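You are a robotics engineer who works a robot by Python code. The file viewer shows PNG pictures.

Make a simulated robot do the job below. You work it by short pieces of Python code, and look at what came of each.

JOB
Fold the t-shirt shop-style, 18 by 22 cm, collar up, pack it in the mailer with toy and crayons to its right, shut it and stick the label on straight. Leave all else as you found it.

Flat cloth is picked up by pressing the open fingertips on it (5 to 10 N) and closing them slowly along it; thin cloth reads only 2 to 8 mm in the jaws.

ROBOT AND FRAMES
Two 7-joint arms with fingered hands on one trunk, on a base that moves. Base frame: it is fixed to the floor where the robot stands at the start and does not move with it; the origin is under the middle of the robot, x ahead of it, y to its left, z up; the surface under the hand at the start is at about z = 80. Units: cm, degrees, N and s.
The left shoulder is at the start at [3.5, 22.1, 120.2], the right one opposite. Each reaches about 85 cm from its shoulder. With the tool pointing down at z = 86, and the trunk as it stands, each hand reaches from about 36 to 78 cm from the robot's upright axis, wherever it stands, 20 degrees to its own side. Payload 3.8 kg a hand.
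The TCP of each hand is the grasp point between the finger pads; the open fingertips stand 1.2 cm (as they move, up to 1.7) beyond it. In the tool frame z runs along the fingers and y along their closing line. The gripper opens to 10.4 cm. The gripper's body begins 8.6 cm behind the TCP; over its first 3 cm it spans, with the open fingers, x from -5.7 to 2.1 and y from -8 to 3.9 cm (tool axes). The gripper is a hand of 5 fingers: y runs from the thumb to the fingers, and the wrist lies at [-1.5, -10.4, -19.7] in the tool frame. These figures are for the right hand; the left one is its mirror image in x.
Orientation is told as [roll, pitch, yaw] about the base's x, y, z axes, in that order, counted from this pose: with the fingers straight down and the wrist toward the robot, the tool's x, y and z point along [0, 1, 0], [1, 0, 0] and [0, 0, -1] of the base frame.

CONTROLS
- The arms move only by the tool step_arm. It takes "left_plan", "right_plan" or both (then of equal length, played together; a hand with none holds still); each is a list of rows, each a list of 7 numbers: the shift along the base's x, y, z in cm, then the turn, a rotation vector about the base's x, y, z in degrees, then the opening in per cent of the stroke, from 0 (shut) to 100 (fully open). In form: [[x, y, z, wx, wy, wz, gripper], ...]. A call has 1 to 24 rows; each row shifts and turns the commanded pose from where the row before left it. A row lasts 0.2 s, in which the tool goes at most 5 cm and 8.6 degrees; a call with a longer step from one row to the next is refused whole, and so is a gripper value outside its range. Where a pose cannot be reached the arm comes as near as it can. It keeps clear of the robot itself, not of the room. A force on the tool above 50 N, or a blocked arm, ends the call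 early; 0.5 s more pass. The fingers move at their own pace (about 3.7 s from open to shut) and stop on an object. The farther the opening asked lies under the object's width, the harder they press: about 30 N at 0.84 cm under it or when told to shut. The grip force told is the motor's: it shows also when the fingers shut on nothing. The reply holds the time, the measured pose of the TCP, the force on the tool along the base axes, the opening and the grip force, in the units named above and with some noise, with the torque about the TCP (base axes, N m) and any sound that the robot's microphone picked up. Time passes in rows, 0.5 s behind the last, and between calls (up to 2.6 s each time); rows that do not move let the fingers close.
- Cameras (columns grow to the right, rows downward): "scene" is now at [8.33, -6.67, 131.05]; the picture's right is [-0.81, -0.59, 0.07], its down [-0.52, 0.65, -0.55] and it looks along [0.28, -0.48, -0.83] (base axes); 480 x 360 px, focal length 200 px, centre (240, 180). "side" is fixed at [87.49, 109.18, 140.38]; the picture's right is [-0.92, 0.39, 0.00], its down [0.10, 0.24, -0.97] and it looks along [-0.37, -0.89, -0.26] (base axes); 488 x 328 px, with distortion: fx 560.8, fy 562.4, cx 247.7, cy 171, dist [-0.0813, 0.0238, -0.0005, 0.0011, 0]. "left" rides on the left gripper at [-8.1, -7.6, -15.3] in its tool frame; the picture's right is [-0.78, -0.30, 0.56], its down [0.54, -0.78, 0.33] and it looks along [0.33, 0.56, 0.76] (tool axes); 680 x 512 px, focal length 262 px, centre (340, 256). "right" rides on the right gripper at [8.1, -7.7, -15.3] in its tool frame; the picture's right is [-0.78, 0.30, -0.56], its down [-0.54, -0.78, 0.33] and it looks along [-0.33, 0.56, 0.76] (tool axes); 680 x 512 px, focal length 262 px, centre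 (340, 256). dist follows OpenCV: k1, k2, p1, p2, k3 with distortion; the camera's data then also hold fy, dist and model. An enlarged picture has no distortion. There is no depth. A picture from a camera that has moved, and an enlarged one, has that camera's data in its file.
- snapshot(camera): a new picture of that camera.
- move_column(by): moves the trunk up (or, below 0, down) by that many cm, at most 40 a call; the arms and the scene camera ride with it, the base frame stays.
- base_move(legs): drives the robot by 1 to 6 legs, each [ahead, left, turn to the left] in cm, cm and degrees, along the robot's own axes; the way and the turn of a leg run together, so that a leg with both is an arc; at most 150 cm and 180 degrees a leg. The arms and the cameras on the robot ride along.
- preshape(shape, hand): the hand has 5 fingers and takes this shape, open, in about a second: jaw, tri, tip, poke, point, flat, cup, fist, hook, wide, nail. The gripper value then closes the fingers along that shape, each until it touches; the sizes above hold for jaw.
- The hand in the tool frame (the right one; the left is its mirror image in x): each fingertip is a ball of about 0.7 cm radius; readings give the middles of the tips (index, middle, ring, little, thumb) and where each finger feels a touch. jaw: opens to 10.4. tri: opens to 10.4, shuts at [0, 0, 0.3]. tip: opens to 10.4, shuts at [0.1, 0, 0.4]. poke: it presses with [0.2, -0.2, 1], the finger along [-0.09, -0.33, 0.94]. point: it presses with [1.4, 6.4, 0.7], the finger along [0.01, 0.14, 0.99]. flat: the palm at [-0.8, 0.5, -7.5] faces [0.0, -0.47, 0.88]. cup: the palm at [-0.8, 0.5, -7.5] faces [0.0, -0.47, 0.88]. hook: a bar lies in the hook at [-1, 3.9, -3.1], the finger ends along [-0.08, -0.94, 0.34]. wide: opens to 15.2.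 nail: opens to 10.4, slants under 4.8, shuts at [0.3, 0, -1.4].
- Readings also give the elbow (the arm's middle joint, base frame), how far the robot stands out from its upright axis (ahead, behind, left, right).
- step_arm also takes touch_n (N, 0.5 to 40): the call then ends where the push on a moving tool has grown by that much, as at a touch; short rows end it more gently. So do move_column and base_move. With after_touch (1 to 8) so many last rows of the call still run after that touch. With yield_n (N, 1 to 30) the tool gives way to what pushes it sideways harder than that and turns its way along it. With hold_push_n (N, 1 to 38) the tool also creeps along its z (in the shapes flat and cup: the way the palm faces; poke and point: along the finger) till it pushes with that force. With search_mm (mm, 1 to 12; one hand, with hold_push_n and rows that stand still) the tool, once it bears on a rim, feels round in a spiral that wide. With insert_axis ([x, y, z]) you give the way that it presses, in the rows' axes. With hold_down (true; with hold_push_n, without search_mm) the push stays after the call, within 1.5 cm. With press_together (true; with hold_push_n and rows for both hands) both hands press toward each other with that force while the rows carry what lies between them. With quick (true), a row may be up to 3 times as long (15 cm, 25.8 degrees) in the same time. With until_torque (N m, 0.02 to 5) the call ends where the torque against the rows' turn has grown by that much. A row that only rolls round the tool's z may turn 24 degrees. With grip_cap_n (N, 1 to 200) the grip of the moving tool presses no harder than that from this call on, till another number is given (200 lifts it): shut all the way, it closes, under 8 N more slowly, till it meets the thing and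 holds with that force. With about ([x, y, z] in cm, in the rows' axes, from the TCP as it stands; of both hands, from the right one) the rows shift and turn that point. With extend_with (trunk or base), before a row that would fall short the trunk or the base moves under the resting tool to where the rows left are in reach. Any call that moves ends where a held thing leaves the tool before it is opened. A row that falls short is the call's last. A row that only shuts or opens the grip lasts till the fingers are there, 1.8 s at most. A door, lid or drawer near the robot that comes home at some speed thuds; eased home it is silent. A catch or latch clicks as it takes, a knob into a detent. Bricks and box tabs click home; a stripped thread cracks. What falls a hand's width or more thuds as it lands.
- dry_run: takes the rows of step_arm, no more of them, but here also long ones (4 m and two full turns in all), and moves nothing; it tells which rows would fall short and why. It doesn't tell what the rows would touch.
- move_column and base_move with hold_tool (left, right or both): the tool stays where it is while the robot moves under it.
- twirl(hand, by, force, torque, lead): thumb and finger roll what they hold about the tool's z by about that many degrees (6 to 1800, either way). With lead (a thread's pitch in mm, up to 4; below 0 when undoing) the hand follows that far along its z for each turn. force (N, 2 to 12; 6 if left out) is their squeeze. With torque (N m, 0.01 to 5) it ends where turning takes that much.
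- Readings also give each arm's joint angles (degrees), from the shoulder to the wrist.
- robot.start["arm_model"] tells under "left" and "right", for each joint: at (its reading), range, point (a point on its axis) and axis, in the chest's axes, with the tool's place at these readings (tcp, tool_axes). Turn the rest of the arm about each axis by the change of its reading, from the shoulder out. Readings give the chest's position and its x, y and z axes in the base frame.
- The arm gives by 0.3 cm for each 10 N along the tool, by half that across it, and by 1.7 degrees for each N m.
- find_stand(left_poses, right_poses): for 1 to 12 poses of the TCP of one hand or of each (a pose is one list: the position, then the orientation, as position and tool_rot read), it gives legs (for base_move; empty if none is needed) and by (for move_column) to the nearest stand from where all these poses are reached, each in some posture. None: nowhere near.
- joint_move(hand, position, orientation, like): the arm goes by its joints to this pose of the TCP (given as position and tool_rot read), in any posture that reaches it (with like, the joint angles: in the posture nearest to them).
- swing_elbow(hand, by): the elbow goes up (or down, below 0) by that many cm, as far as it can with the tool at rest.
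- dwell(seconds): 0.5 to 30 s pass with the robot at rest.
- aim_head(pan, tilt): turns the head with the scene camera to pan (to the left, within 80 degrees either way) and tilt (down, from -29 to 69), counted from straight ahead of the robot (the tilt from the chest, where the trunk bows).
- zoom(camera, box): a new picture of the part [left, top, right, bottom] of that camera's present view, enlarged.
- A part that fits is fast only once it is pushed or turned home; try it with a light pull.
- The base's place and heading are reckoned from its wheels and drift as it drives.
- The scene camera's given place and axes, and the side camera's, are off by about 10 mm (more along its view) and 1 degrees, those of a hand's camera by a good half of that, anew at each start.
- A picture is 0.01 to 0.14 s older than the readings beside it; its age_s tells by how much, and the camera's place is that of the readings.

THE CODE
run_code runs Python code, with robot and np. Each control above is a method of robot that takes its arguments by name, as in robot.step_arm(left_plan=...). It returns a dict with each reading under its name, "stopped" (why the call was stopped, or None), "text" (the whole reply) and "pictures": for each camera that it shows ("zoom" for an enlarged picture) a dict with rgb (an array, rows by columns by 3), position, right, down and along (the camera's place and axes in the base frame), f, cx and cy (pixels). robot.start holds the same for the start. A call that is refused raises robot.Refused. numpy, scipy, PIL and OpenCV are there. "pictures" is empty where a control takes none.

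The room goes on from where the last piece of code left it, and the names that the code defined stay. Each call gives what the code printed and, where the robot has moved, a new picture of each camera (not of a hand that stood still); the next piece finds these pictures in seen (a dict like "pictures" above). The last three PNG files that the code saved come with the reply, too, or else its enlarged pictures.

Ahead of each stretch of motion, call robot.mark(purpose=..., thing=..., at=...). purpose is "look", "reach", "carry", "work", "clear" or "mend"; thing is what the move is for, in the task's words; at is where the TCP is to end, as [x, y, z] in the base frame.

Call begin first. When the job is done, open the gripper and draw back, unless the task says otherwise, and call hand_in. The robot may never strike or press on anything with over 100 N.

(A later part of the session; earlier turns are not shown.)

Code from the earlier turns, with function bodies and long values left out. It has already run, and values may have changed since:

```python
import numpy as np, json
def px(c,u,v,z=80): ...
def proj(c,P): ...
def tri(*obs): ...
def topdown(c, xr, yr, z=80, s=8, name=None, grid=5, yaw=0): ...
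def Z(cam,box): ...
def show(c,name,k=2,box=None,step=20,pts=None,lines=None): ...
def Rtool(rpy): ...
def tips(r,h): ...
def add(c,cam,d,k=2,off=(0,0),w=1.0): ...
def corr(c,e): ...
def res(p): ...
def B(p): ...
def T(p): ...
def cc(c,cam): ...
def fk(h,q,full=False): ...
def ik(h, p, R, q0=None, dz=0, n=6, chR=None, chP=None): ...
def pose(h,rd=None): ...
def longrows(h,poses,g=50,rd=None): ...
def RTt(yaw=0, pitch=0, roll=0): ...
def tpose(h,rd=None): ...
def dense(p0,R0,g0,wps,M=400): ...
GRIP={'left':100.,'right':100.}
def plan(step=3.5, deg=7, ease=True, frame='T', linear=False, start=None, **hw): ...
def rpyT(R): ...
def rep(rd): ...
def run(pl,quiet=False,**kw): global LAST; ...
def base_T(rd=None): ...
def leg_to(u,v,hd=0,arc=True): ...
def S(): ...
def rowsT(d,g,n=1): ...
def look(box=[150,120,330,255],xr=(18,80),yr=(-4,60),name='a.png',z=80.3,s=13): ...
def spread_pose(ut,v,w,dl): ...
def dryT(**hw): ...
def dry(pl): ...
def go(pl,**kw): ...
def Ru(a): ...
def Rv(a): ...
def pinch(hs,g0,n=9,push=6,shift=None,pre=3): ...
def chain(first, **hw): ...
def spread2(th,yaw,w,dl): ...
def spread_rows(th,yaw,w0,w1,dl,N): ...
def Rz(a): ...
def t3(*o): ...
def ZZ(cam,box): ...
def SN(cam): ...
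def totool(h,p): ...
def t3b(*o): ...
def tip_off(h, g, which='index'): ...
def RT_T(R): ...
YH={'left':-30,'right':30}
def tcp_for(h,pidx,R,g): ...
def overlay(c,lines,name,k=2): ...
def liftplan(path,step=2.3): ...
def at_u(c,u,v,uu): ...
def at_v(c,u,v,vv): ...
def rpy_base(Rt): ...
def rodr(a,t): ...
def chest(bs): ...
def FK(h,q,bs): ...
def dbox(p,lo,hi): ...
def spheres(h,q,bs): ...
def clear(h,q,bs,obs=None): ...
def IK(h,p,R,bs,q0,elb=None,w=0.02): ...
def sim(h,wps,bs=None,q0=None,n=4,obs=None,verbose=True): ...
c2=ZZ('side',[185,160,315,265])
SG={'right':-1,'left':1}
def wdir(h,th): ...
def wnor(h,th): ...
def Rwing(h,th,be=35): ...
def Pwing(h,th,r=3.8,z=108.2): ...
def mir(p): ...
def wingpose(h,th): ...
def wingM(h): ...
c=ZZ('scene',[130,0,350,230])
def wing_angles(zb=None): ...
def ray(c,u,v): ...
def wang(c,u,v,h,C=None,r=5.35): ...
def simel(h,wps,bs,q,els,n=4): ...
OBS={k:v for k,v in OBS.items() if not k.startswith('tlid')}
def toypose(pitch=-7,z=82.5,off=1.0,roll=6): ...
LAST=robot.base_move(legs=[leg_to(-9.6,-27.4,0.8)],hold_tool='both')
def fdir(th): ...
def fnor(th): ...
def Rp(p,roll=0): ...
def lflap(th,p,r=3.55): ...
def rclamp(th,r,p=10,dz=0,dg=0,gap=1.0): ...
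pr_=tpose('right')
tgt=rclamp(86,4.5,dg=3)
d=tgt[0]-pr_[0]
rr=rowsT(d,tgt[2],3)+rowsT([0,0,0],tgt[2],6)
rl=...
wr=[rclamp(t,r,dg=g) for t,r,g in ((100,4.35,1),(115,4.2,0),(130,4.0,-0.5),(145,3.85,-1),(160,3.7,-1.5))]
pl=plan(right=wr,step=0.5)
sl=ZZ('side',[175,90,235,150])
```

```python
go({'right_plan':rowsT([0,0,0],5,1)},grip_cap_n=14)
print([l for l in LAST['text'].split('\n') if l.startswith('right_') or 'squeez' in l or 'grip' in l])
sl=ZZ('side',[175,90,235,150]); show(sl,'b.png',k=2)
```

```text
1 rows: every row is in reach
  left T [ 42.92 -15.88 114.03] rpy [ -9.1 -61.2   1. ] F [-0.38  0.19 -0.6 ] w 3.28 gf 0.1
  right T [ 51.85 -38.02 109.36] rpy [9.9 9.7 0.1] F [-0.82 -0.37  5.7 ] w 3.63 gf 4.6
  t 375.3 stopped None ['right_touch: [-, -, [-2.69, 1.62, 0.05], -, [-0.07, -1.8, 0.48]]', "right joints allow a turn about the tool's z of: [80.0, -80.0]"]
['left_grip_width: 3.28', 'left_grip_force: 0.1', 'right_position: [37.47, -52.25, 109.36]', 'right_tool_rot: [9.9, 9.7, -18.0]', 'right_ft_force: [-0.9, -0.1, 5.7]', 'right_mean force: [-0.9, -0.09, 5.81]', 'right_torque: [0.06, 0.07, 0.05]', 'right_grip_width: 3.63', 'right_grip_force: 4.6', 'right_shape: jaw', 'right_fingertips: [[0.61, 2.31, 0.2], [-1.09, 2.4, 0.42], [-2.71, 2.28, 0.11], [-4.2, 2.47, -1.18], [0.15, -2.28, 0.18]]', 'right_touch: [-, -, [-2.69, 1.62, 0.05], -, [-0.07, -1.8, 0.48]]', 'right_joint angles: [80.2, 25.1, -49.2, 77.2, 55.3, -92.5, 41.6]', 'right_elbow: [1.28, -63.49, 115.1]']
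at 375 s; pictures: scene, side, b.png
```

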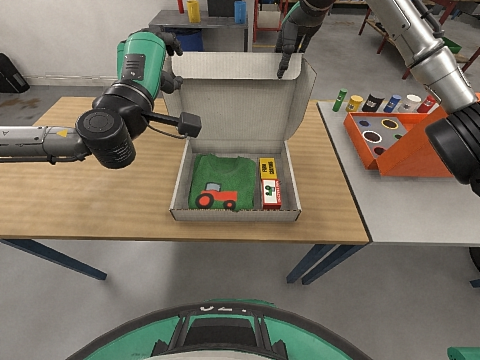

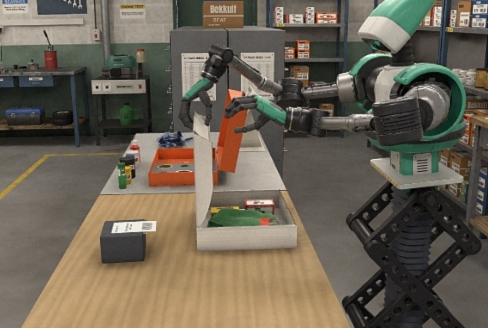

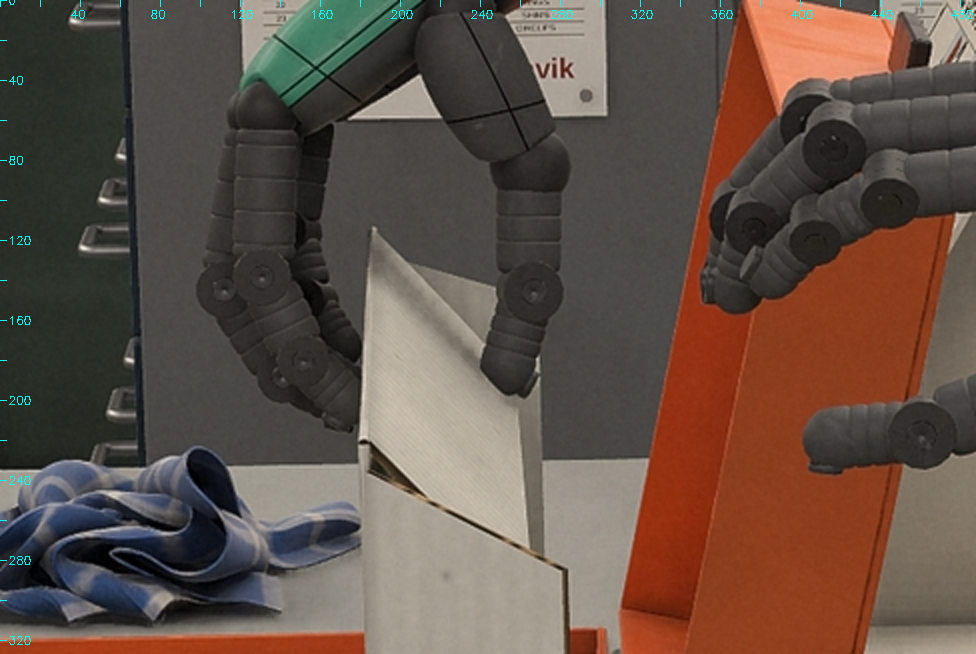

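```python
CF=np.array([53.25,0,112.4]); p0_,R0c=tpose('right'); tt=np.array(LAST['right_fingertips']); th0=p0_+R0c@tt[4]
wr=[]
for yw,th,r,vv in ((14,141,4.75,-38.1),(24,147,4.7,-38.3),(33,154,4.6,-38.6),(42,162,4.5,-38.9)):
    R=rodr(np.array([0,0,1.]),np.radians(yw))@R0c; Th=CF+[0,vv,0]+r*fdir(th)+0.85*fnor(th); p=Th-R@tt[4]
    print(yw,np.round(Th,2),np.round(p+R@tt[0],2),np.round(p+R@tt[1],2)); wr.append((p,R,5))
sim('right',[w[:2] for w in wr])
go(plan(right=wr,step=0.5,deg=5))
print(np.round(T(np.array(tips(LAST,'right'))),2))
sl=ZZ('side',[175,90,235,150]); show(sl,'b.png',k=2)
```

```text
14 [ 49.6  -38.1  109.24] [ 53.89 -36.55 108.53] [ 54.29 -38.14 108.01]
24 [ 49.98 -38.3  108.92] [ 53.93 -36.03 108.21] [ 54.6  -37.52 107.69]
33 [ 50.47 -38.6  108.64] [ 54.02 -35.74 107.92] [ 54.92 -37.11 107.41]
42 [ 51.05 -38.9  108.38] [ 54.11 -35.52 107.67] [ 55.21 -36.73 107.15]
right [51.8, -37.7, 109.0] err 0.0 elbow [21.0, -60.0, 115.0] q [80, 25, -48, 74, 61, -90, 26] (-1.4, 'lid', 'hand')
right [52.1, -37.5, 108.7] err 0.0 elbow [21.0, -59.0, 115.0] q [81, 23, -47, 69, 65, -89, 14] (-2.1, 'lid', 'hand')
right [52.5, -37.5, 108.4] err 0.0 elbow [22.0, -58.0, 116.0] q [82, 21, -47, 63, 69, -89, 3] (-2.4, 'lid', 'hand')
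right [52.9, -37.5, 108.1] err 0.0 elbow [22.0, -57.0, 117.0] q [84, 19, -47, 56, 72, -90, -9] (-2.6, 'lid', 'hand')
10 rows: every row is in reach
  left T [ 42.98 -15.9  113.98] rpy [ -9.1 -61.2   1. ] F [-0.38  0.19 -0.5 ] w 3.28 gf 0.2
  right T [ 52.96 -37.51 107.85] rpy [10.   9.4 41.8] F [ 0.18 -1.2   1.9 ] w 2.39 gf 14.0
  t 377.8 stopped None ['right_touch: [[0.87, 1.42, 0.45], -, -, -, [-0.27, -1.0, 0.13]]', "right joints allow a turn about the tool's z of: [100.0, -30.0]"]
[[ 53.77 -35.91 107.39]
 [ 54.86 -37.25 107.17]
 [ 56.14 -38.44 107.02]
 [ 57.25 -39.53 107.93]
 [ 51.82 -38.42 108.06]]
at 378 s; pictures: scene, right, side, b.png
```

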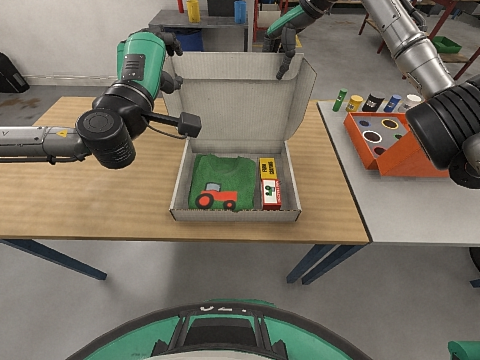

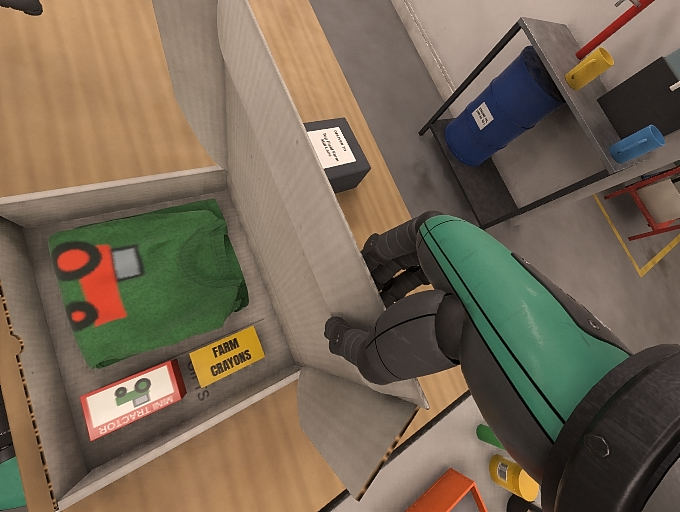

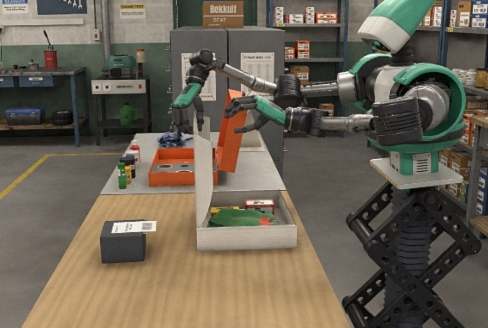

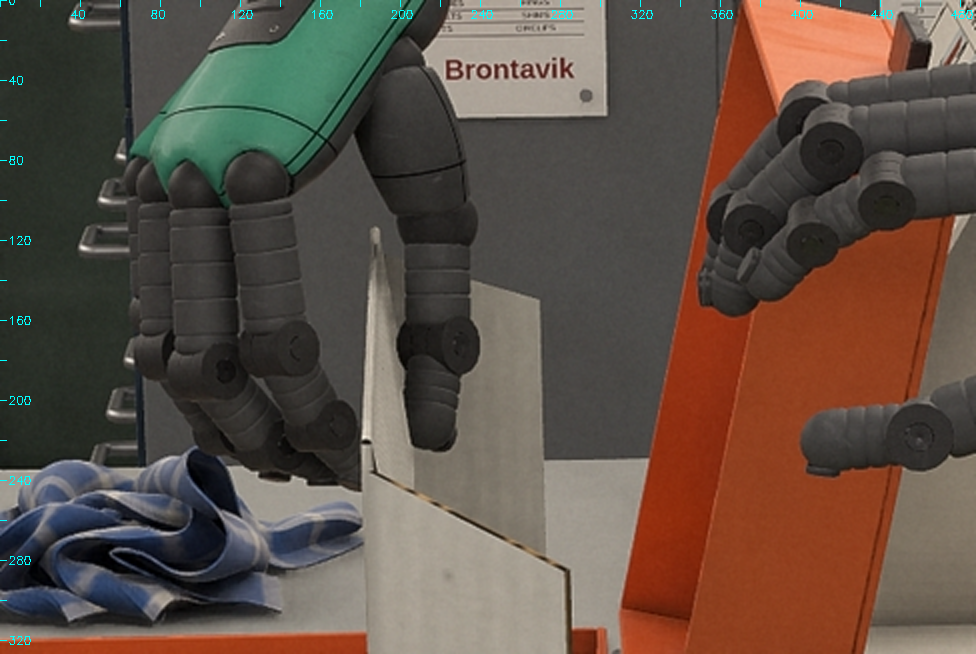

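```python
VC=-27.6; HG=np.array([52.65,VC,86.2])
def lidax(ph): t=np.radians(ph); return np.array([-np.sin(t),0,np.cos(t)]),np.array([np.cos(t),0,np.sin(t)])
RB=rodr(np.array([0,0,1.]),np.radians(0.35))
def closepose(h,ph,lat,s=21.5,r=3.0,g=50,a=0.61,dz=0):
    es,n=lidax(ph); side=np.array([0,SG[h],0.])
    y=a*n-side*np.sqrt(1-a*a)
    R=RB@RTt(np.degrees(np.arctan2(y[1],y[0])),-np.degrees(np.arcsin(y[2])))
    Th=HG+RB@(s*es-r*n+lat*side)+[0,0,dz]
    return (Th-R@tip_off(h,g,'thumb'),R,g)
def tipsof(h,p,R,g):
    half=(10.4*g/100+1.44)/2; sx=1 if h=='right' else -1
    return np.array([p+R@np.array([x*sx,y,z]) for x,y,z in [(0.55,half,0.38),(-1.1,half,0.38),(-2.8,half,0),(-4.25,half+0.1,-1.25),(0,-half,0.33)]])
# release of the flap
pN,RN=tpose('right'); rel=[]
for th,g in ((150,33),(128,50),(108,58)):
    R=rodr(np.array([0,0,1.]),np.radians((168-th)*0.1))@RN; Th=np.array([53.0,-38.9,112.4])+4.5*fdir(th)+0.9*fnor(th)
    p=Th-R@tip_off('right',g,'thumb'); rel.append((p,R,g)); print(np.round(tipsof('right',p,R,g)[[0,4]],2).tolist())
st={h:closepose(h,-0.5,19.0,r=2.35) for h in YH}
wr=rel+[(rel[-1][0]+[0.2,-0.8,3.2],st['right'][1],55),(st['right'][0]+[0,0.4,7.3],st['right'][1],50),(st['right'][0]+[0,0,3.5],st['right'][1],50)]
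pL,RL_=tpose('left')
wl=[(pL+[-0.3,0.6,1.0],RTt(-3,-54,-8),36),(pL+[0,1.6,2.4],RTt(-10,-44,-6),42),(np.array([44.5,-12.8,117.6]),RTt(-20,-32,-4),48),(np.array([48,-11.6,118]),RTt(-36,-16,-2),50),(st['left'][0]+[0,-0.3,7.8],st['left'][1],50),(st['left'][0]+[0,0,3.5],st['left'][1],50)]
for h in YH: print(h,np.round(tipsof(h,*st[h]),1).tolist())
OB4={k:v for k,v in OBS.items() if k.startswith('t')}
for h,w in (('right',wr),('left',wl)):
    sim(h,[x[:2] for x in w[-2:]]+[closepose(h,ph,15.9)[:2] for ph in (0,25,50,65,76)],obs=OB4)
pl=plan(left=wl,right=wr,step=1.5,deg=6.5); print(len(pl['left_plan']),[round(r[6]) for r in pl['right_plan']]); dry(pl)
```

```text
[[53.08, -35.18, 108.2], [49.97, -38.9, 108.95]]
[[53.08, -33.81, 109.3], [48.9, -38.9, 110.34]]
[[52.99, -33.06, 110.69], [48.44, -38.9, 111.87]]
left [[54.0, -14.2, 107.6], [55.3, -13.2, 107.6], [56.7, -12.1, 108.0], [57.9, -11.3, 109.3], [50.4, -8.6, 107.7]]
right [[54.2, -41.0, 107.6], [55.5, -42.0, 107.6], [56.9, -43.0, 108.0], [58.1, -43.8, 109.3], [50.6, -46.6, 107.7]]
right [52.6, -43.6, 115.3] err 0.0 elbow [21.0, -61.0, 118.0] q [85, 28, -41, 65, 75, -92, -24] (11.8, 'tlid3', 'elbow')
right [52.6, -44.0, 111.5] err 0.0 elbow [20.0, -62.0, 116.0] q [80, 30, -41, 68, 75, -88, -25] (11.3, 'tlid3', 'elbow')
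right [51.8, -40.9, 108.0] err 0.0 elbow [20.0, -62.0, 113.0] q [75, 29, -42, 74, 73, -85, -21] (10.9, 'tlid3', 'elbow')
right [42.7, -41.0, 105.6] err 0.0 elbow [10.0, -70.0, 107.0] q [49, 47, -29, 107, 81, -69, -17] (11.1, 'tlid3', 'fore')
right [35.6, -41.1, 99.6] err 0.0 elbow [0.0, -73.0, 104.0] q [17, 54, -12, 119, 97, -53, -40] (8.6, 'tlid3', 'wrist')
right [32.8, -41.2, 94.7] err 0.0 elbow [-3.0, -71.0, 101.0] q [6, 49, -8, 114, 108, -57, -62] (7.5, 'tlid3', 'wrist')
right [31.6, -41.2, 90.7] err 0.0 elbow [-2.0, -69.0, 99.0] q [7, 44, -10, 106, 113, -65, -75] (7.1, 'tlid2', 'wrist')
left [52.4, -11.5, 115.8] err 0.0 elbow [18.0, 11.0, 128.0] q [112, 38, -92, 66, 113, -70, -24] (34.9, 'table', 'wrist')
left [52.4, -11.2, 111.5] err 0.0 elbow [18.0, 12.0, 126.0] q [109, 41, -93, 70, 112, -65, -24] (36.8, 'table', 'knuck')
left [51.6, -14.3, 108.0] err 0.0 elbow [18.0, 12.0, 125.0] q [107, 40, -95, 76, 109, -59, -19] (33.3, 'table', 'knuck')
left [42.6, -14.3, 105.6] err 0.0 elbow [10.0, 20.0, 122.0] q [102, 64, -95, 109, 106, -39, -16] (31.0, 'table', 'knuck')
left [35.4, -14.3, 99.6] err 0.0 elbow [3.0, 23.0, 118.0] q [83, 78, -92, 121, 130, -24, -55] (24.4, 'table', 'hand')
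left [32.6, -14.3, 94.7] err 0.0 elbow [3.0, 23.0, 116.0] q [66, 78, -85, 116, 156, -29, -92] (18.6, 'table', 'hand')
left [31.4, -14.3, 90.7] err 0.0 elbow [4.0, 22.0, 114.0] q [59, 73, -83, 108, 162, -39, -105] (14.2, 'table', 'hand')
18 [16, 35, 44, 51, 54, 58, 57, 56, 56, 55, 54, 53, 52, 50, 50, 50, 50, 50]
18 rows: every row is in reach
at 378 s; pictures: scene, side
```

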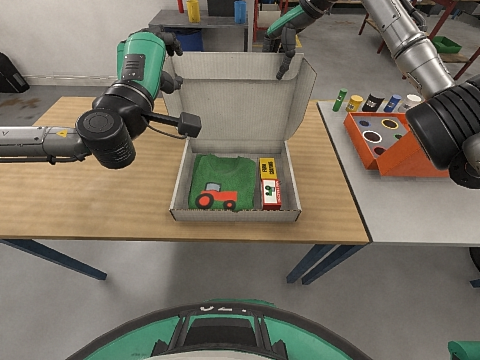

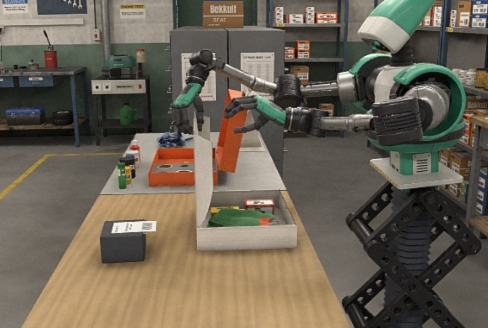

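```python
import inspect
np.set_printoptions(precision=2,suppress=True,linewidth=160)
print(np.array(pl['left_plan']));print(np.array(pl['right_plan']))
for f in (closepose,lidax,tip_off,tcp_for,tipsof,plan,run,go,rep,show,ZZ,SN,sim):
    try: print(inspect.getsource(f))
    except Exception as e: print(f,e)
print(st)
c=SN('scene'); show(c,'a.png',2,40)
c2=ZZ('side',[150,60,330,260]); show(c2,'b.png',1,50)
```

```text
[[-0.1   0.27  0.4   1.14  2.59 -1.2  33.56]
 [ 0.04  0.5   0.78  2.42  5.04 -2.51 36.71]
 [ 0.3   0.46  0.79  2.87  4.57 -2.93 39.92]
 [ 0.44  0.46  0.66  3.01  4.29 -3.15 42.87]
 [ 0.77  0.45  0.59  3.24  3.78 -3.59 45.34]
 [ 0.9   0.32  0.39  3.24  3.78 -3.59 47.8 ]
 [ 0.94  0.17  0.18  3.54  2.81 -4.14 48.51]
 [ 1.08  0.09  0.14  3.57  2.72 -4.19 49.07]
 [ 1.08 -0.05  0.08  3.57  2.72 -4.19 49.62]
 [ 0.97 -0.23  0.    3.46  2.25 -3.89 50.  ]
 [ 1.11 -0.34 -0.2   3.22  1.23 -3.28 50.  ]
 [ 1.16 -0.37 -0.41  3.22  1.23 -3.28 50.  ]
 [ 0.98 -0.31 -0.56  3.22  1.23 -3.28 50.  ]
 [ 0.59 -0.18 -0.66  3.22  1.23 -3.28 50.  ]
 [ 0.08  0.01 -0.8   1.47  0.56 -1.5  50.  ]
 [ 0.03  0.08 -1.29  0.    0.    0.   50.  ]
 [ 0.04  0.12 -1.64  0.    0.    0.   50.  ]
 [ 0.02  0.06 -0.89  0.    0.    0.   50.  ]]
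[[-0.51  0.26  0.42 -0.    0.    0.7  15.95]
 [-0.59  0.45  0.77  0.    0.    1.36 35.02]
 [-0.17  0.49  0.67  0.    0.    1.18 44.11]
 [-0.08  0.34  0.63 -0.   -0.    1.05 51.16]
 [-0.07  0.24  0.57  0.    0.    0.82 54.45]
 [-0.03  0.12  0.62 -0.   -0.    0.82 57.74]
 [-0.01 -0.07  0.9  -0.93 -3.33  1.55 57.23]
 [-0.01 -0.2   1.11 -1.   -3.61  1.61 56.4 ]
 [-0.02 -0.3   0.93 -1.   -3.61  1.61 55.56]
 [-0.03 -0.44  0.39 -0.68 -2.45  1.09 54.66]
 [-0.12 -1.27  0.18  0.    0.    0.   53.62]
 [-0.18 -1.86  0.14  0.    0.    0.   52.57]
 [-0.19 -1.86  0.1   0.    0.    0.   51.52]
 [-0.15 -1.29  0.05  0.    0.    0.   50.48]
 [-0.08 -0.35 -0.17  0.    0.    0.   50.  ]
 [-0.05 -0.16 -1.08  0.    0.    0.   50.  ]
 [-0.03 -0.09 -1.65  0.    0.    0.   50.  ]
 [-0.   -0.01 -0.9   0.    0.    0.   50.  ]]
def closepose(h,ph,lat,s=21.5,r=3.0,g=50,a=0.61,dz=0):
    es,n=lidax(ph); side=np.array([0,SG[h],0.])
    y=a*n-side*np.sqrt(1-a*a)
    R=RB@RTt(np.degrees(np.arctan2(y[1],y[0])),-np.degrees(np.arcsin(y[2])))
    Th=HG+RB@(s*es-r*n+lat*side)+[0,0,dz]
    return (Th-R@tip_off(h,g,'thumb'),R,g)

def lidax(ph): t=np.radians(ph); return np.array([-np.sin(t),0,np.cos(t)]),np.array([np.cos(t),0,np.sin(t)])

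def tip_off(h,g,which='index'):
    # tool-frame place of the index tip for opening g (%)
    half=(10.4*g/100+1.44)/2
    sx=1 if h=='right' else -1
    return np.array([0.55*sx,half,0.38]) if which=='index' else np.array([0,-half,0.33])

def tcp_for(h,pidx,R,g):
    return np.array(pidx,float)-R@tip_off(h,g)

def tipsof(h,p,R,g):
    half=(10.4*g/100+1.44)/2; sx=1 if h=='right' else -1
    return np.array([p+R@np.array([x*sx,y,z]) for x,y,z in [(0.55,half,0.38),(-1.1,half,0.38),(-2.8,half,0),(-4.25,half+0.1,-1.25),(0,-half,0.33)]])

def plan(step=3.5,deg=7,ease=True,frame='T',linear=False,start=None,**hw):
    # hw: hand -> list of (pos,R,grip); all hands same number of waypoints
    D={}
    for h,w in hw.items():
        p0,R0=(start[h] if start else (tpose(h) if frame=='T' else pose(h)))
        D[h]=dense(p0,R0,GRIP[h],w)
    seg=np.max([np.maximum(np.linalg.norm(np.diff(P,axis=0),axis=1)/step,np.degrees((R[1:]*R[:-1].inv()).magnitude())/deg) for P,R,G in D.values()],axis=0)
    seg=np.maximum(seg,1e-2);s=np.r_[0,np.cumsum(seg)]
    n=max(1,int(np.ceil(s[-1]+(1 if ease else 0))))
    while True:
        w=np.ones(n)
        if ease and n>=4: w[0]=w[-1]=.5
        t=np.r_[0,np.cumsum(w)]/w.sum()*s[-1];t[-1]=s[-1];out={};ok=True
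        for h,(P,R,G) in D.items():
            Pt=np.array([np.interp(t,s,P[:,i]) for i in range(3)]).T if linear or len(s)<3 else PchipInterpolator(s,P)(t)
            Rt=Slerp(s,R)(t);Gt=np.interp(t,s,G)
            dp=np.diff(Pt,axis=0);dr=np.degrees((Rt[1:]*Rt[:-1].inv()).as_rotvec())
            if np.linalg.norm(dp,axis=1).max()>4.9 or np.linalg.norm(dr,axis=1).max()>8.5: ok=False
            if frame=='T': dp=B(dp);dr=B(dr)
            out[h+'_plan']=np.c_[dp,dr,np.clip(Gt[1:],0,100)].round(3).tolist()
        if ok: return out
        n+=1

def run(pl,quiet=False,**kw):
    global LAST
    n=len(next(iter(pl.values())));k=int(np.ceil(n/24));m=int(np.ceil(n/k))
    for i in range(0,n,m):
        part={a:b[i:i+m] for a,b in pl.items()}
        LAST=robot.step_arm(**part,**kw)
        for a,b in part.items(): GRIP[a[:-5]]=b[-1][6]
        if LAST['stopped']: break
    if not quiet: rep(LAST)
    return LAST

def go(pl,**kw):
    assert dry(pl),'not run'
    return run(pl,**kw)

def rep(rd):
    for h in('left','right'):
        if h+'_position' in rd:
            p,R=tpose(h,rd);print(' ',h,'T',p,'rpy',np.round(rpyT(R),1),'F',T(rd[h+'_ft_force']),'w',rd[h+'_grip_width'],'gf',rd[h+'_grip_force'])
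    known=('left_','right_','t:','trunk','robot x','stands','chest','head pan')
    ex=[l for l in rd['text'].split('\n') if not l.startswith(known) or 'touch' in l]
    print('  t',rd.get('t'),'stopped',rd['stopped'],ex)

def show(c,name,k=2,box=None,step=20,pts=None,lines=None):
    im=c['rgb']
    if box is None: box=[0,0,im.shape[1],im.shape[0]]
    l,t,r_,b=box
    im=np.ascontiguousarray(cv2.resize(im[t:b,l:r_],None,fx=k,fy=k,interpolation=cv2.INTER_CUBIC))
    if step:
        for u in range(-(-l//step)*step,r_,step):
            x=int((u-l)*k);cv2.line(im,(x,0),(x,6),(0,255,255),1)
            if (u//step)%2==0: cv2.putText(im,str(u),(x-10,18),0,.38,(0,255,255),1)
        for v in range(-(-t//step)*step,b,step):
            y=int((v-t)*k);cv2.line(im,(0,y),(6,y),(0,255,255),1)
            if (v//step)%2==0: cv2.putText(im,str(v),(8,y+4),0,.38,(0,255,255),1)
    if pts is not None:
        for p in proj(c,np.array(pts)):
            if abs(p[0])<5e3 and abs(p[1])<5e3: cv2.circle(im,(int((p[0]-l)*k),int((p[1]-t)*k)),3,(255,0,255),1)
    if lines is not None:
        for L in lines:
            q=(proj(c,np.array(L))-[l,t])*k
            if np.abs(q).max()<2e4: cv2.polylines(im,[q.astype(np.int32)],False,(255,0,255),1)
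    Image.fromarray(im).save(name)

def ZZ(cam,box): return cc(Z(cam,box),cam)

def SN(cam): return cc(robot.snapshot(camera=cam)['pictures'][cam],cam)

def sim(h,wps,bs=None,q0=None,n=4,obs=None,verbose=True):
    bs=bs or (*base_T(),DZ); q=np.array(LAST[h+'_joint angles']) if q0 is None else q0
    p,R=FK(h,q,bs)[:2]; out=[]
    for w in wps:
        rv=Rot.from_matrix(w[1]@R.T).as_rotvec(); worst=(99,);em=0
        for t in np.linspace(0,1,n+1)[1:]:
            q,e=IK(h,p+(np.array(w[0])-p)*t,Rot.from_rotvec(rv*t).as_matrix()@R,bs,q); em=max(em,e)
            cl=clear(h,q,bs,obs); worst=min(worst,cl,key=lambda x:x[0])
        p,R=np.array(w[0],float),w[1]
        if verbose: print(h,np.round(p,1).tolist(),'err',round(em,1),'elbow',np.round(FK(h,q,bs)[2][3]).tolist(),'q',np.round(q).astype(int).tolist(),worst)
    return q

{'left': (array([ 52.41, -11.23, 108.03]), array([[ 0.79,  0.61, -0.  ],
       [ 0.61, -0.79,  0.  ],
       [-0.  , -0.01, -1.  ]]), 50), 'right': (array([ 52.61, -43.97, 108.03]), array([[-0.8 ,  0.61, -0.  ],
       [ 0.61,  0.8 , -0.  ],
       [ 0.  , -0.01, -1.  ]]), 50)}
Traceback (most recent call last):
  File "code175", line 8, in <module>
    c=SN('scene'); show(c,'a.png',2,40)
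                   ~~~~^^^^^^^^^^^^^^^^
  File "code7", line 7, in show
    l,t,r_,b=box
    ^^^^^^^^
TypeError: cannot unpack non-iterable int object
at 378 s; pictures: none, as the robot has not moved
```

```python
c=SN('scene'); show(c,'a.png',2,step=40)
c2=ZZ('side',[150,60,330,260]); show(c2,'b.png',1,step=50)
c3=SN('right'); show(c3,'c.png',1,step=50)
print(GRIP); rep(LAST); print(LAST['text'])
```

```text
{'left': 32.0, 'right': 5.0}
  left T [ 42.98 -15.9  113.98] rpy [ -9.1 -61.2   1. ] F [-0.38  0.19 -0.5 ] w 3.28 gf 0.2
  right T [ 52.96 -37.51 107.85] rpy [10.   9.4 41.8] F [ 0.18 -1.2   1.9 ] w 2.39 gf 14.0
  t 377.8 stopped None ['right_touch: [[0.87, 1.42, 0.45], -, -, -, [-0.27, -1.0, 0.13]]', "right joints allow a turn about the tool's z of: [100.0, -30.0]"]
t: 377.8
left_position: [35.91, -28.47, 113.98]
left_tool_rot: [-9.1, -61.2, -17.1]
left_ft_force: [-0.3, 0.3, -0.5]
left_torque: [-0.04, -0.07, -0.01]
left_grip_width: 3.28
left_grip_force: 0.2
left_shape: jaw
left_fingertips: [[-0.57, 2.35, 0.34], [1.13, 2.34, 0.37], [2.68, 2.51, 0.0], [4.35, 2.57, -1.17], [-0.05, -2.41, 0.32]]
left_joint angles: [97.6, 61.7, -105.5, 137.5, -21.1, -72.2, 107.6]
left_elbow: [16.0, 14.8, 120.2]
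right_position: [38.69, -52.11, 107.85]
right_tool_rot: [10.0, 9.4, 23.7]
right_ft_force: [-0.2, -1.2, 1.9]
right_torque: [0.12, -0.11, -0.2]
right_grip_width: 2.39
right_grip_force: 14.0
right_shape: jaw
right_fingertips: [[0.62, 1.72, 0.29], [-1.12, 1.68, 0.22], [-2.86, 1.86, 0.04], [-4.23, 1.81, -1.13], [0.08, -1.47, 0.05]]
right_touch: [[0.87, 1.42, 0.45], -, -, -, [-0.27, -1.0, 0.13]]
right_joint angles: [83.1, 18.2, -46.1, 55.9, 70.8, -89.6, -9.1]
right_elbow: [3.49, -60.88, 116.4]
right joints allow a turn about the tool's z of: [100.0, -30.0]
trunk travel left (down, up): [-27.7, 18.0]
robot x, y, heading: [-17.26, -23.03, -18.4]
stands out: [70.0, 39.0, 53.0, 37.0]
chest position: [-17.9, -23.01, 120.52]
chest axes: [[0.946, -0.3125, -0.0862], [0.3137, 0.9495, 0.0001], [0.0818, -0.0271, 0.9963]]
head pan, tilt: [-0.1, 48.0]
at 378 s; pictures: a.png, b.png, c.png
```

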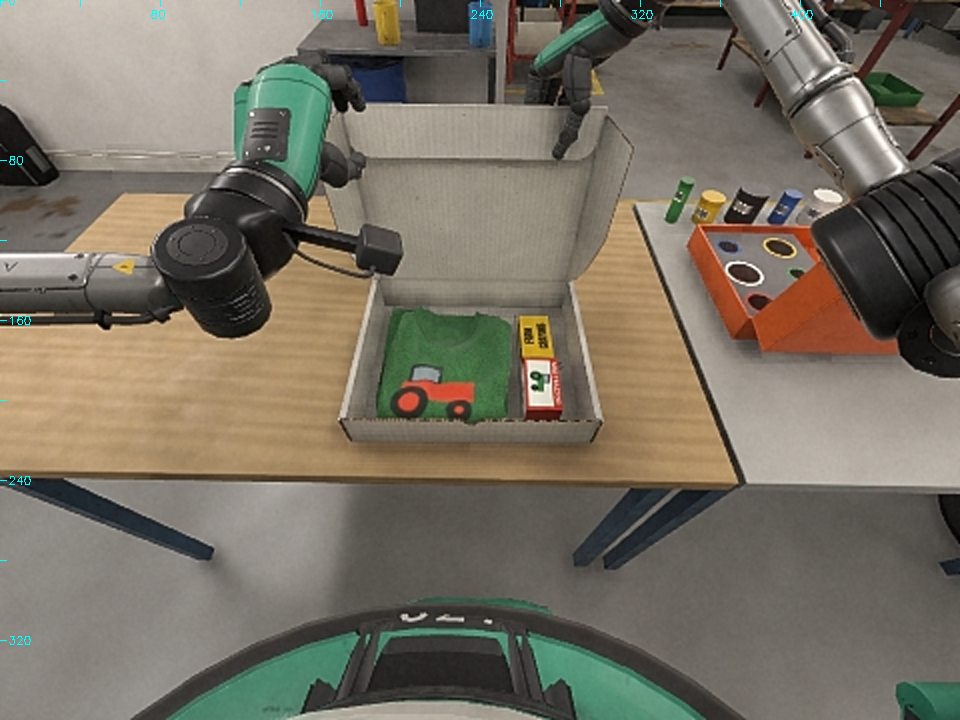

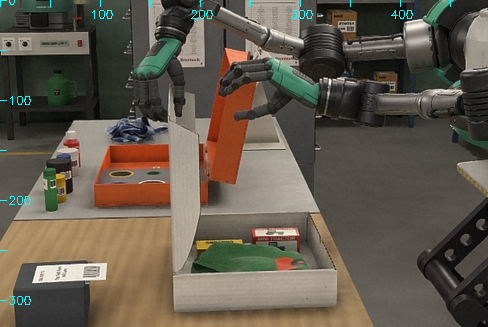

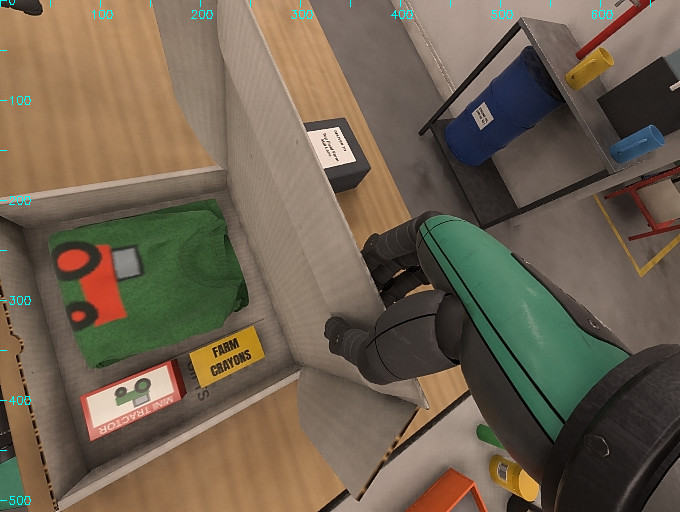

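```python
L=np.array(pl['left_plan']);Rr=np.array(pl['right_plan'])
def split(A,idx):
    out=[]
    for i,r in enumerate(A):
        if i in idx:
            out+= [np.r_[r[:6]/2,r[6]]]*2
        else: out.append(r)
    return np.array(out)
L2=split(L,(0,1));R2=split(Rr,(0,1))
R2[:8,6]=[26,31,36,41,46,51,54.5,57.7]
pl2={'left_plan':L2.round(3).tolist(),'right_plan':R2.round(3).tolist()}
robot.mark(purpose='reach',thing='mailer lid and its wings',at=B(st['right'][0]+[0,0,3.5]).tolist())
go(pl2,touch_n=12) if False else go(pl2)
c=SN('scene'); show(c,'a.png',2,step=40)
c2=ZZ('side',[150,40,290,200]); show(c2,'b.png',2,step=50)
```

```text
20 rows: every row is in reach
  left T [ 48.22 -11.55 117.86] rpy [ -1.7 -15.4 -36. ] F [-0.06 -0.13 -0.3 ] w 5.11 gf 0.0
  right T [ 51.31 -37.08 114.68] rpy [ 0.   0.7 53.1] F [ 0.22 -0.35 -0.6 ] w 5.43 gf 0.1
  t 380.6 stopped stopped in row 12 (right hand): the held thing left the tool; the commanded pose is now the measured one ["left joints allow a turn about the tool's z of: [100.0, -170.0]", "right joints allow a turn about the tool's z of: [140.0, -40.0]", 'stopped in row 12 (right hand): the held thing left the tool; the commanded pose is now the measured one']
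at 381 s; pictures: scene, right, left, side, a.png, b.png
```

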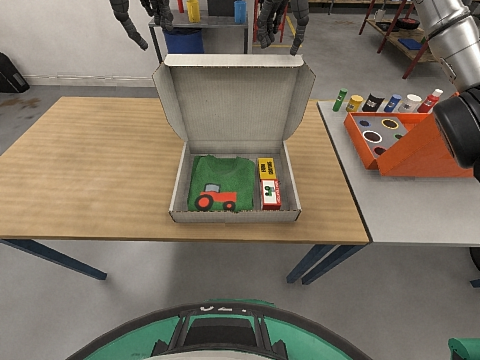

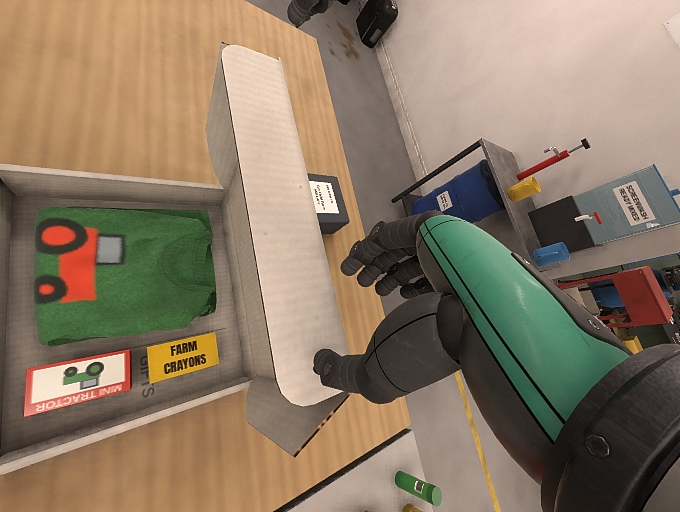

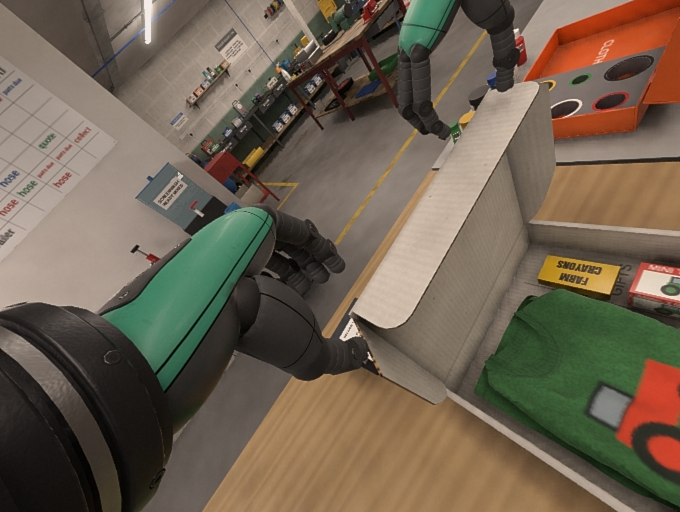

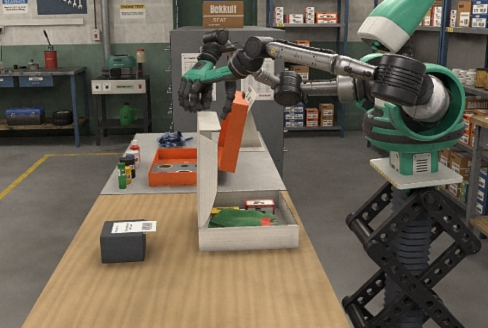

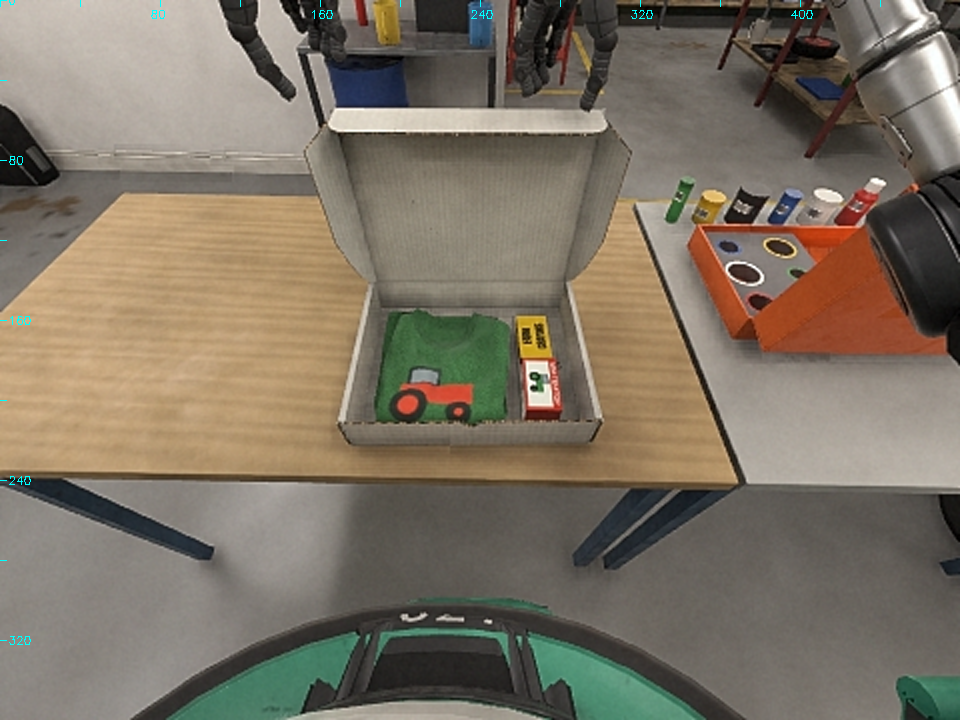

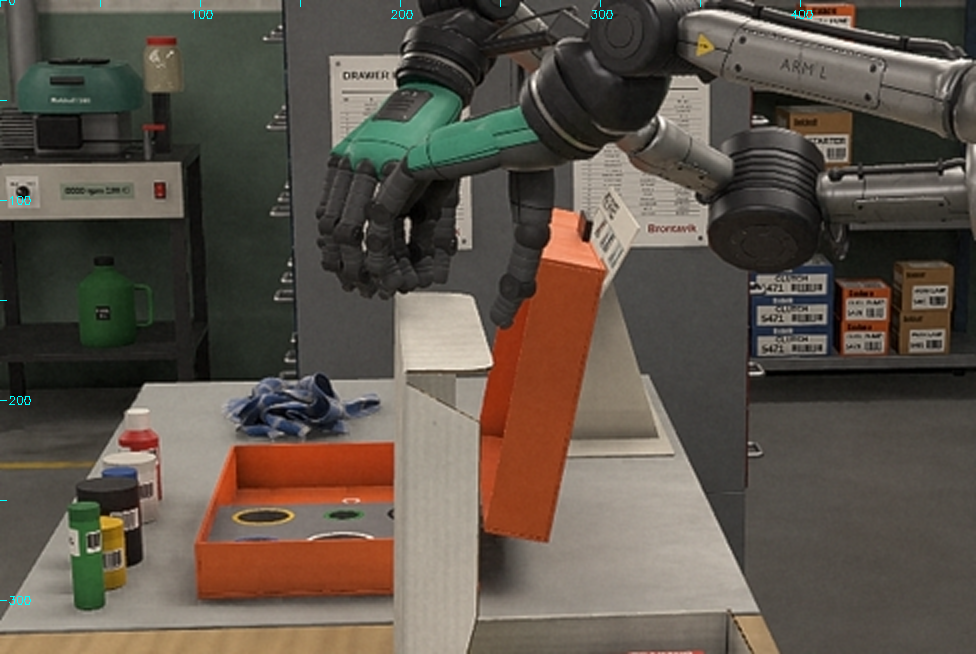

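```python
s_=S()
def lidmodel(ph,wl=56,wr=61,fl=90,Lh=26.3):
    es,n=lidax(ph); out=[]
    W=lambda s,r,l: HG+RB@(s*es-r*n+np.array([0,l,0.]))
    out.append([W(0,0,15.65),W(Lh,0,15.65),W(Lh,0,-15.65),W(0,0,-15.65)])
    for sg,a in((1,wl),(-1,wr)):
        a=np.radians(a); r,l=5.35*np.sin(a),sg*(15.65+5.35*np.cos(a))
        out.append([W(0.5,0,sg*15.65),W(5,r,l),W(Lh-2.5,r,l),W(Lh-0.5,0,sg*15.65)])
    a=np.radians(fl); r,s=5.6*np.sin(a),Lh+5.6*np.cos(a)
    out.append([W(Lh,0,15.3),W(s,r,15.3),W(s,r,-15.3),W(Lh,0,-15.3)])
    return [B(np.array(o)) for o in out]
show(s_['left'],'a.png',2,box=[300,50,680,430],lines=lidmodel(-0.5))
show(s_['right'],'b.png',2,box=[100,20,480,480],lines=lidmodel(-0.5))
c2=ZZ('side',[180,95,240,155]); show(c2,'c.png',2,step=20,lines=lidmodel(-0.5))
```

```text
at 381 s; pictures: a.png, b.png, c.png
```

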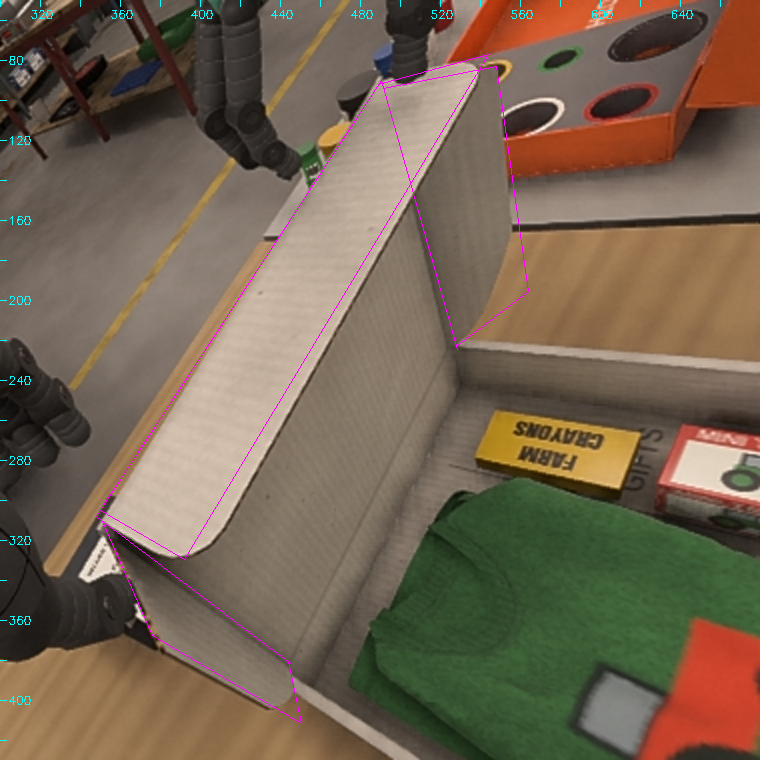

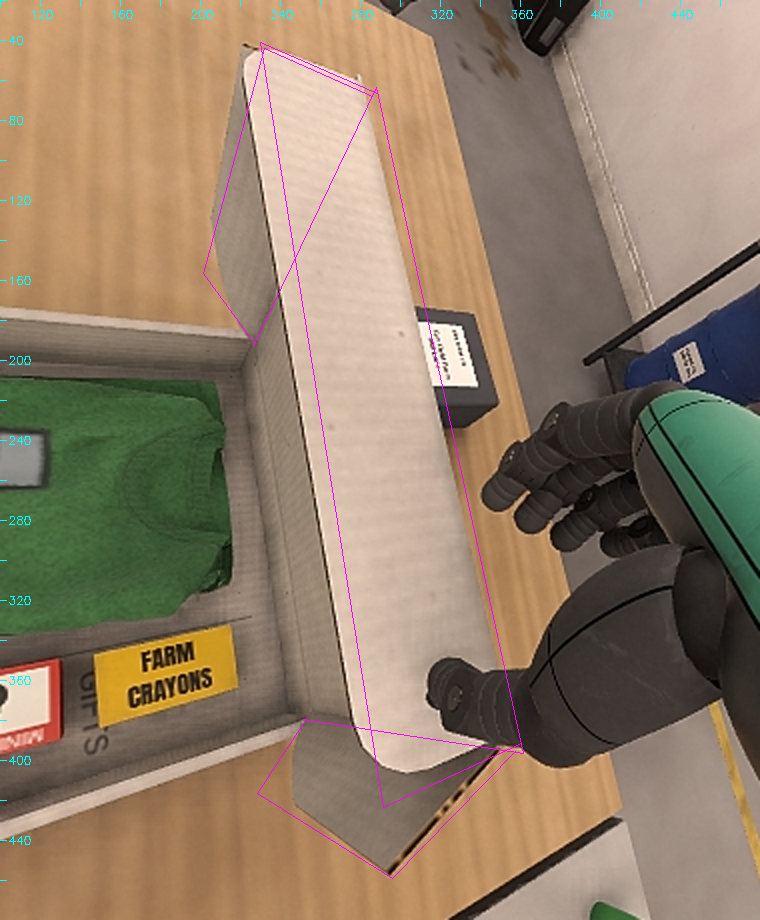

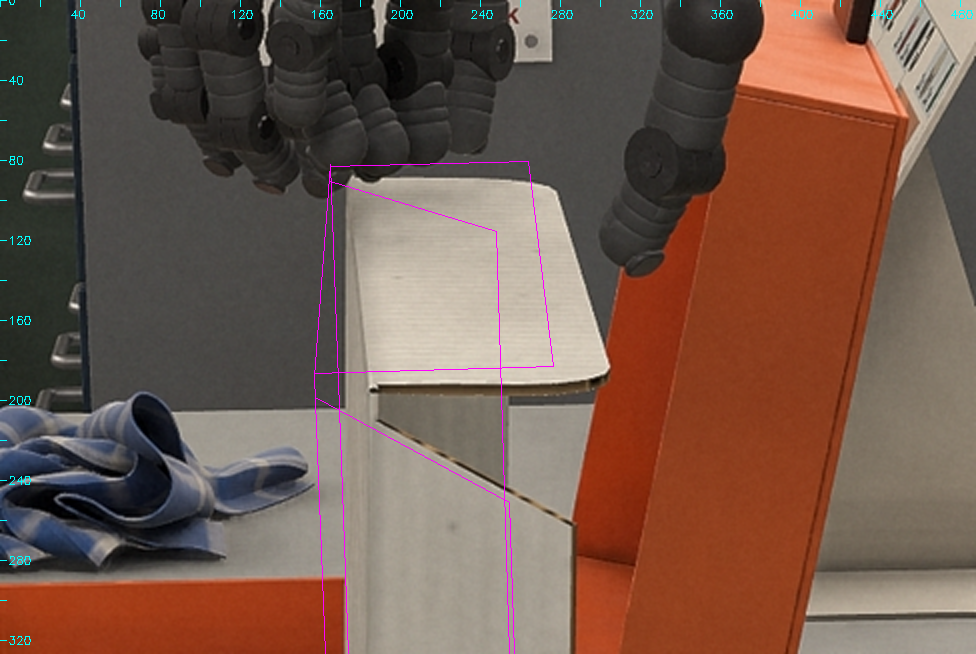

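```python
W={}
for h in('left','right'):
    a=closepose(h,0.5,19.0,r=2.35); b=closepose(h,0.5,17.6,r=2.7); c_=closepose(h,1.5,15.9,r=3.0)
    W[h]=[(a[0]+[-0.3,-SG[h]*0.5,6.8 if h=='right' else 7.5],a[1],50),(a[0]+[0,0,3.5],a[1],50),(a[0]+[0,0,0.6],a[1],50),b,c_]
    sim(h,[(w[0],w[1]) for w in W[h]],obs=OB4,n=2)
pl=plan(step=2.2,deg=6.5,**W)
print(np.array(pl['left_plan']));print(np.array(pl['right_plan']));print(dry(pl))
print(SG,GRIP)
```

```text
left [51.7, -11.7, 115.5] err 0.0 elbow [17.0, 11.0, 129.0] q [116, 40, -99, 70, 118, -66, -24] (40.7, 'table', 'elbow')
left [52.0, -11.2, 111.5] err 0.0 elbow [17.0, 12.0, 127.0] q [113, 42, -100, 72, 117, -62, -25] (36.8, 'table', 'knuck')
left [52.0, -11.2, 108.6] err 0.0 elbow [17.0, 12.0, 126.0] q [111, 42, -101, 74, 116, -58, -25] (33.9, 'table', 'knuck')
left [51.7, -12.6, 108.0] err 0.0 elbow [17.0, 12.0, 126.0] q [111, 42, -102, 76, 115, -57, -23] (33.3, 'table', 'knuck')
left [51.0, -14.3, 108.0] err 0.0 elbow [17.0, 12.0, 126.0] q [111, 42, -102, 79, 114, -55, -20] (33.3, 'table', 'knuck')
right [51.9, -43.5, 114.8] err 0.0 elbow [20.0, -62.0, 117.0] q [83, 29, -41, 68, 77, -91, -23] (11.4, 'tlid3', 'elbow')
right [52.2, -44.0, 111.5] err 0.0 elbow [20.0, -63.0, 115.0] q [79, 31, -41, 70, 76, -88, -24] (11.1, 'tlid3', 'elbow')
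right [52.2, -44.0, 108.6] err 0.0 elbow [19.0, -63.0, 114.0] q [76, 32, -41, 72, 76, -85, -25] (11.1, 'tlid3', 'elbow')
right [51.9, -42.6, 108.0] err 0.0 elbow [19.0, -63.0, 113.0] q [75, 31, -42, 74, 75, -84, -23] (11.0, 'tlid3', 'elbow')
right [51.2, -40.9, 108.0] err 0.0 elbow [19.0, -63.0, 113.0] q [74, 31, -42, 77, 75, -83, -20] (11.0, 'tlid3', 'elbow')
[[ 0.65 -0.28 -0.06  1.89  0.74 -2.09 50.  ]
 [ 1.14 -0.46 -0.41  3.77  1.48 -4.18 50.  ]
 [ 0.88 -0.32 -0.71  3.77  1.48 -4.18 50.  ]
 [ 0.54 -0.18 -0.91  3.77  1.48 -4.18 50.  ]
 [ 0.27  0.07 -1.41  0.98  0.39 -1.09 50.  ]
 [ 0.22  0.26 -2.2   0.    0.    0.   50.  ]
 [ 0.02  0.03 -2.16  0.    0.    0.   50.  ]
 [-0.1  -0.16 -1.61  0.    0.    0.   50.  ]
 [-1.16 -1.72 -0.39 -0.26 -0.1  -0.   50.  ]
 [-0.67 -0.76 -0.01 -0.31 -0.11 -0.01 50.  ]]
[[-0.31 -1.24  0.05  0.08 -0.11 -0.04 50.  ]
 [-0.54 -2.19  0.06  0.15 -0.22 -0.09 50.  ]
 [-0.37 -1.68  0.03  0.15 -0.22 -0.09 50.  ]
 [-0.17 -1.02  0.01  0.15 -0.22 -0.09 50.  ]
 [ 0.04 -0.44 -0.68  0.04 -0.06 -0.02 50.  ]
 [ 0.08 -0.25 -2.02  0.    0.    0.   50.  ]
 [ 0.01 -0.02 -2.08  0.    0.    0.   50.  ]
 [ 0.02  0.19 -1.65  0.    0.    0.   50.  ]
 [ 0.05  2.07 -0.39  0.16 -0.23  0.   50.  ]
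 [-0.1   1.   -0.01  0.19 -0.27  0.01 50.  ]]
10 rows: every row is in reach
True
{'right': -1, 'left': 1} {'left': 50.0, 'right': 50.0}
at 381 s; pictures: scene, side
```

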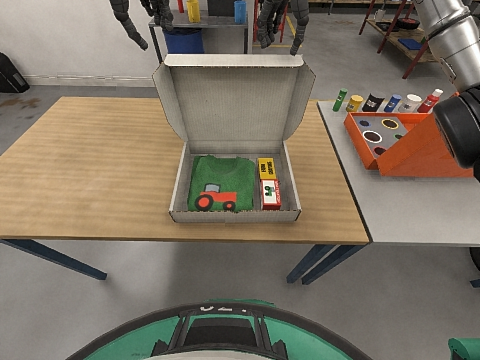

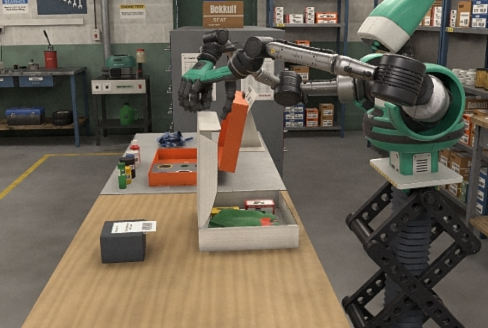

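```python
pl2={k:split(np.array(v),(8,)).round(3).tolist() for k,v in pl.items()}
robot.mark(purpose='work',thing='mailer lid: fold its wings in',at=B(W['right'][-1][0]).tolist())
go(pl2)
s_=S()
show(s_['scene'],'a.png',3,box=[120,0,360,240],lines=lidmodel(1.5,93,93))
```

```text
11 rows: every row is in reach
  left T [ 50.99 -14.15 108.07] rpy [  0.1  -1.1 -52.1] F [-0.16  4.36  0.6 ] w 5.46 gf 0.0
  right T [ 51.14 -40.88 108.1 ] rpy [-0.1 -0.9 52.6] F [-0.3  -3.26 -0.7 ] w 5.46 gf 9.5
  t 383.3 stopped None ['left_touch: [-, -, -, -, [0.01, -3.33, 0.3]]', 'right_touch: [[1.15, 2.9, 0.37], -, -, -, [0.26, -3.34, 0.27]]', "left joints allow a turn about the tool's z of: [50.0, -160.0]", "right joints allow a turn about the tool's z of: [160.0, -50.0]"]
at 384 s; pictures: scene, right, left, side, a.png
```

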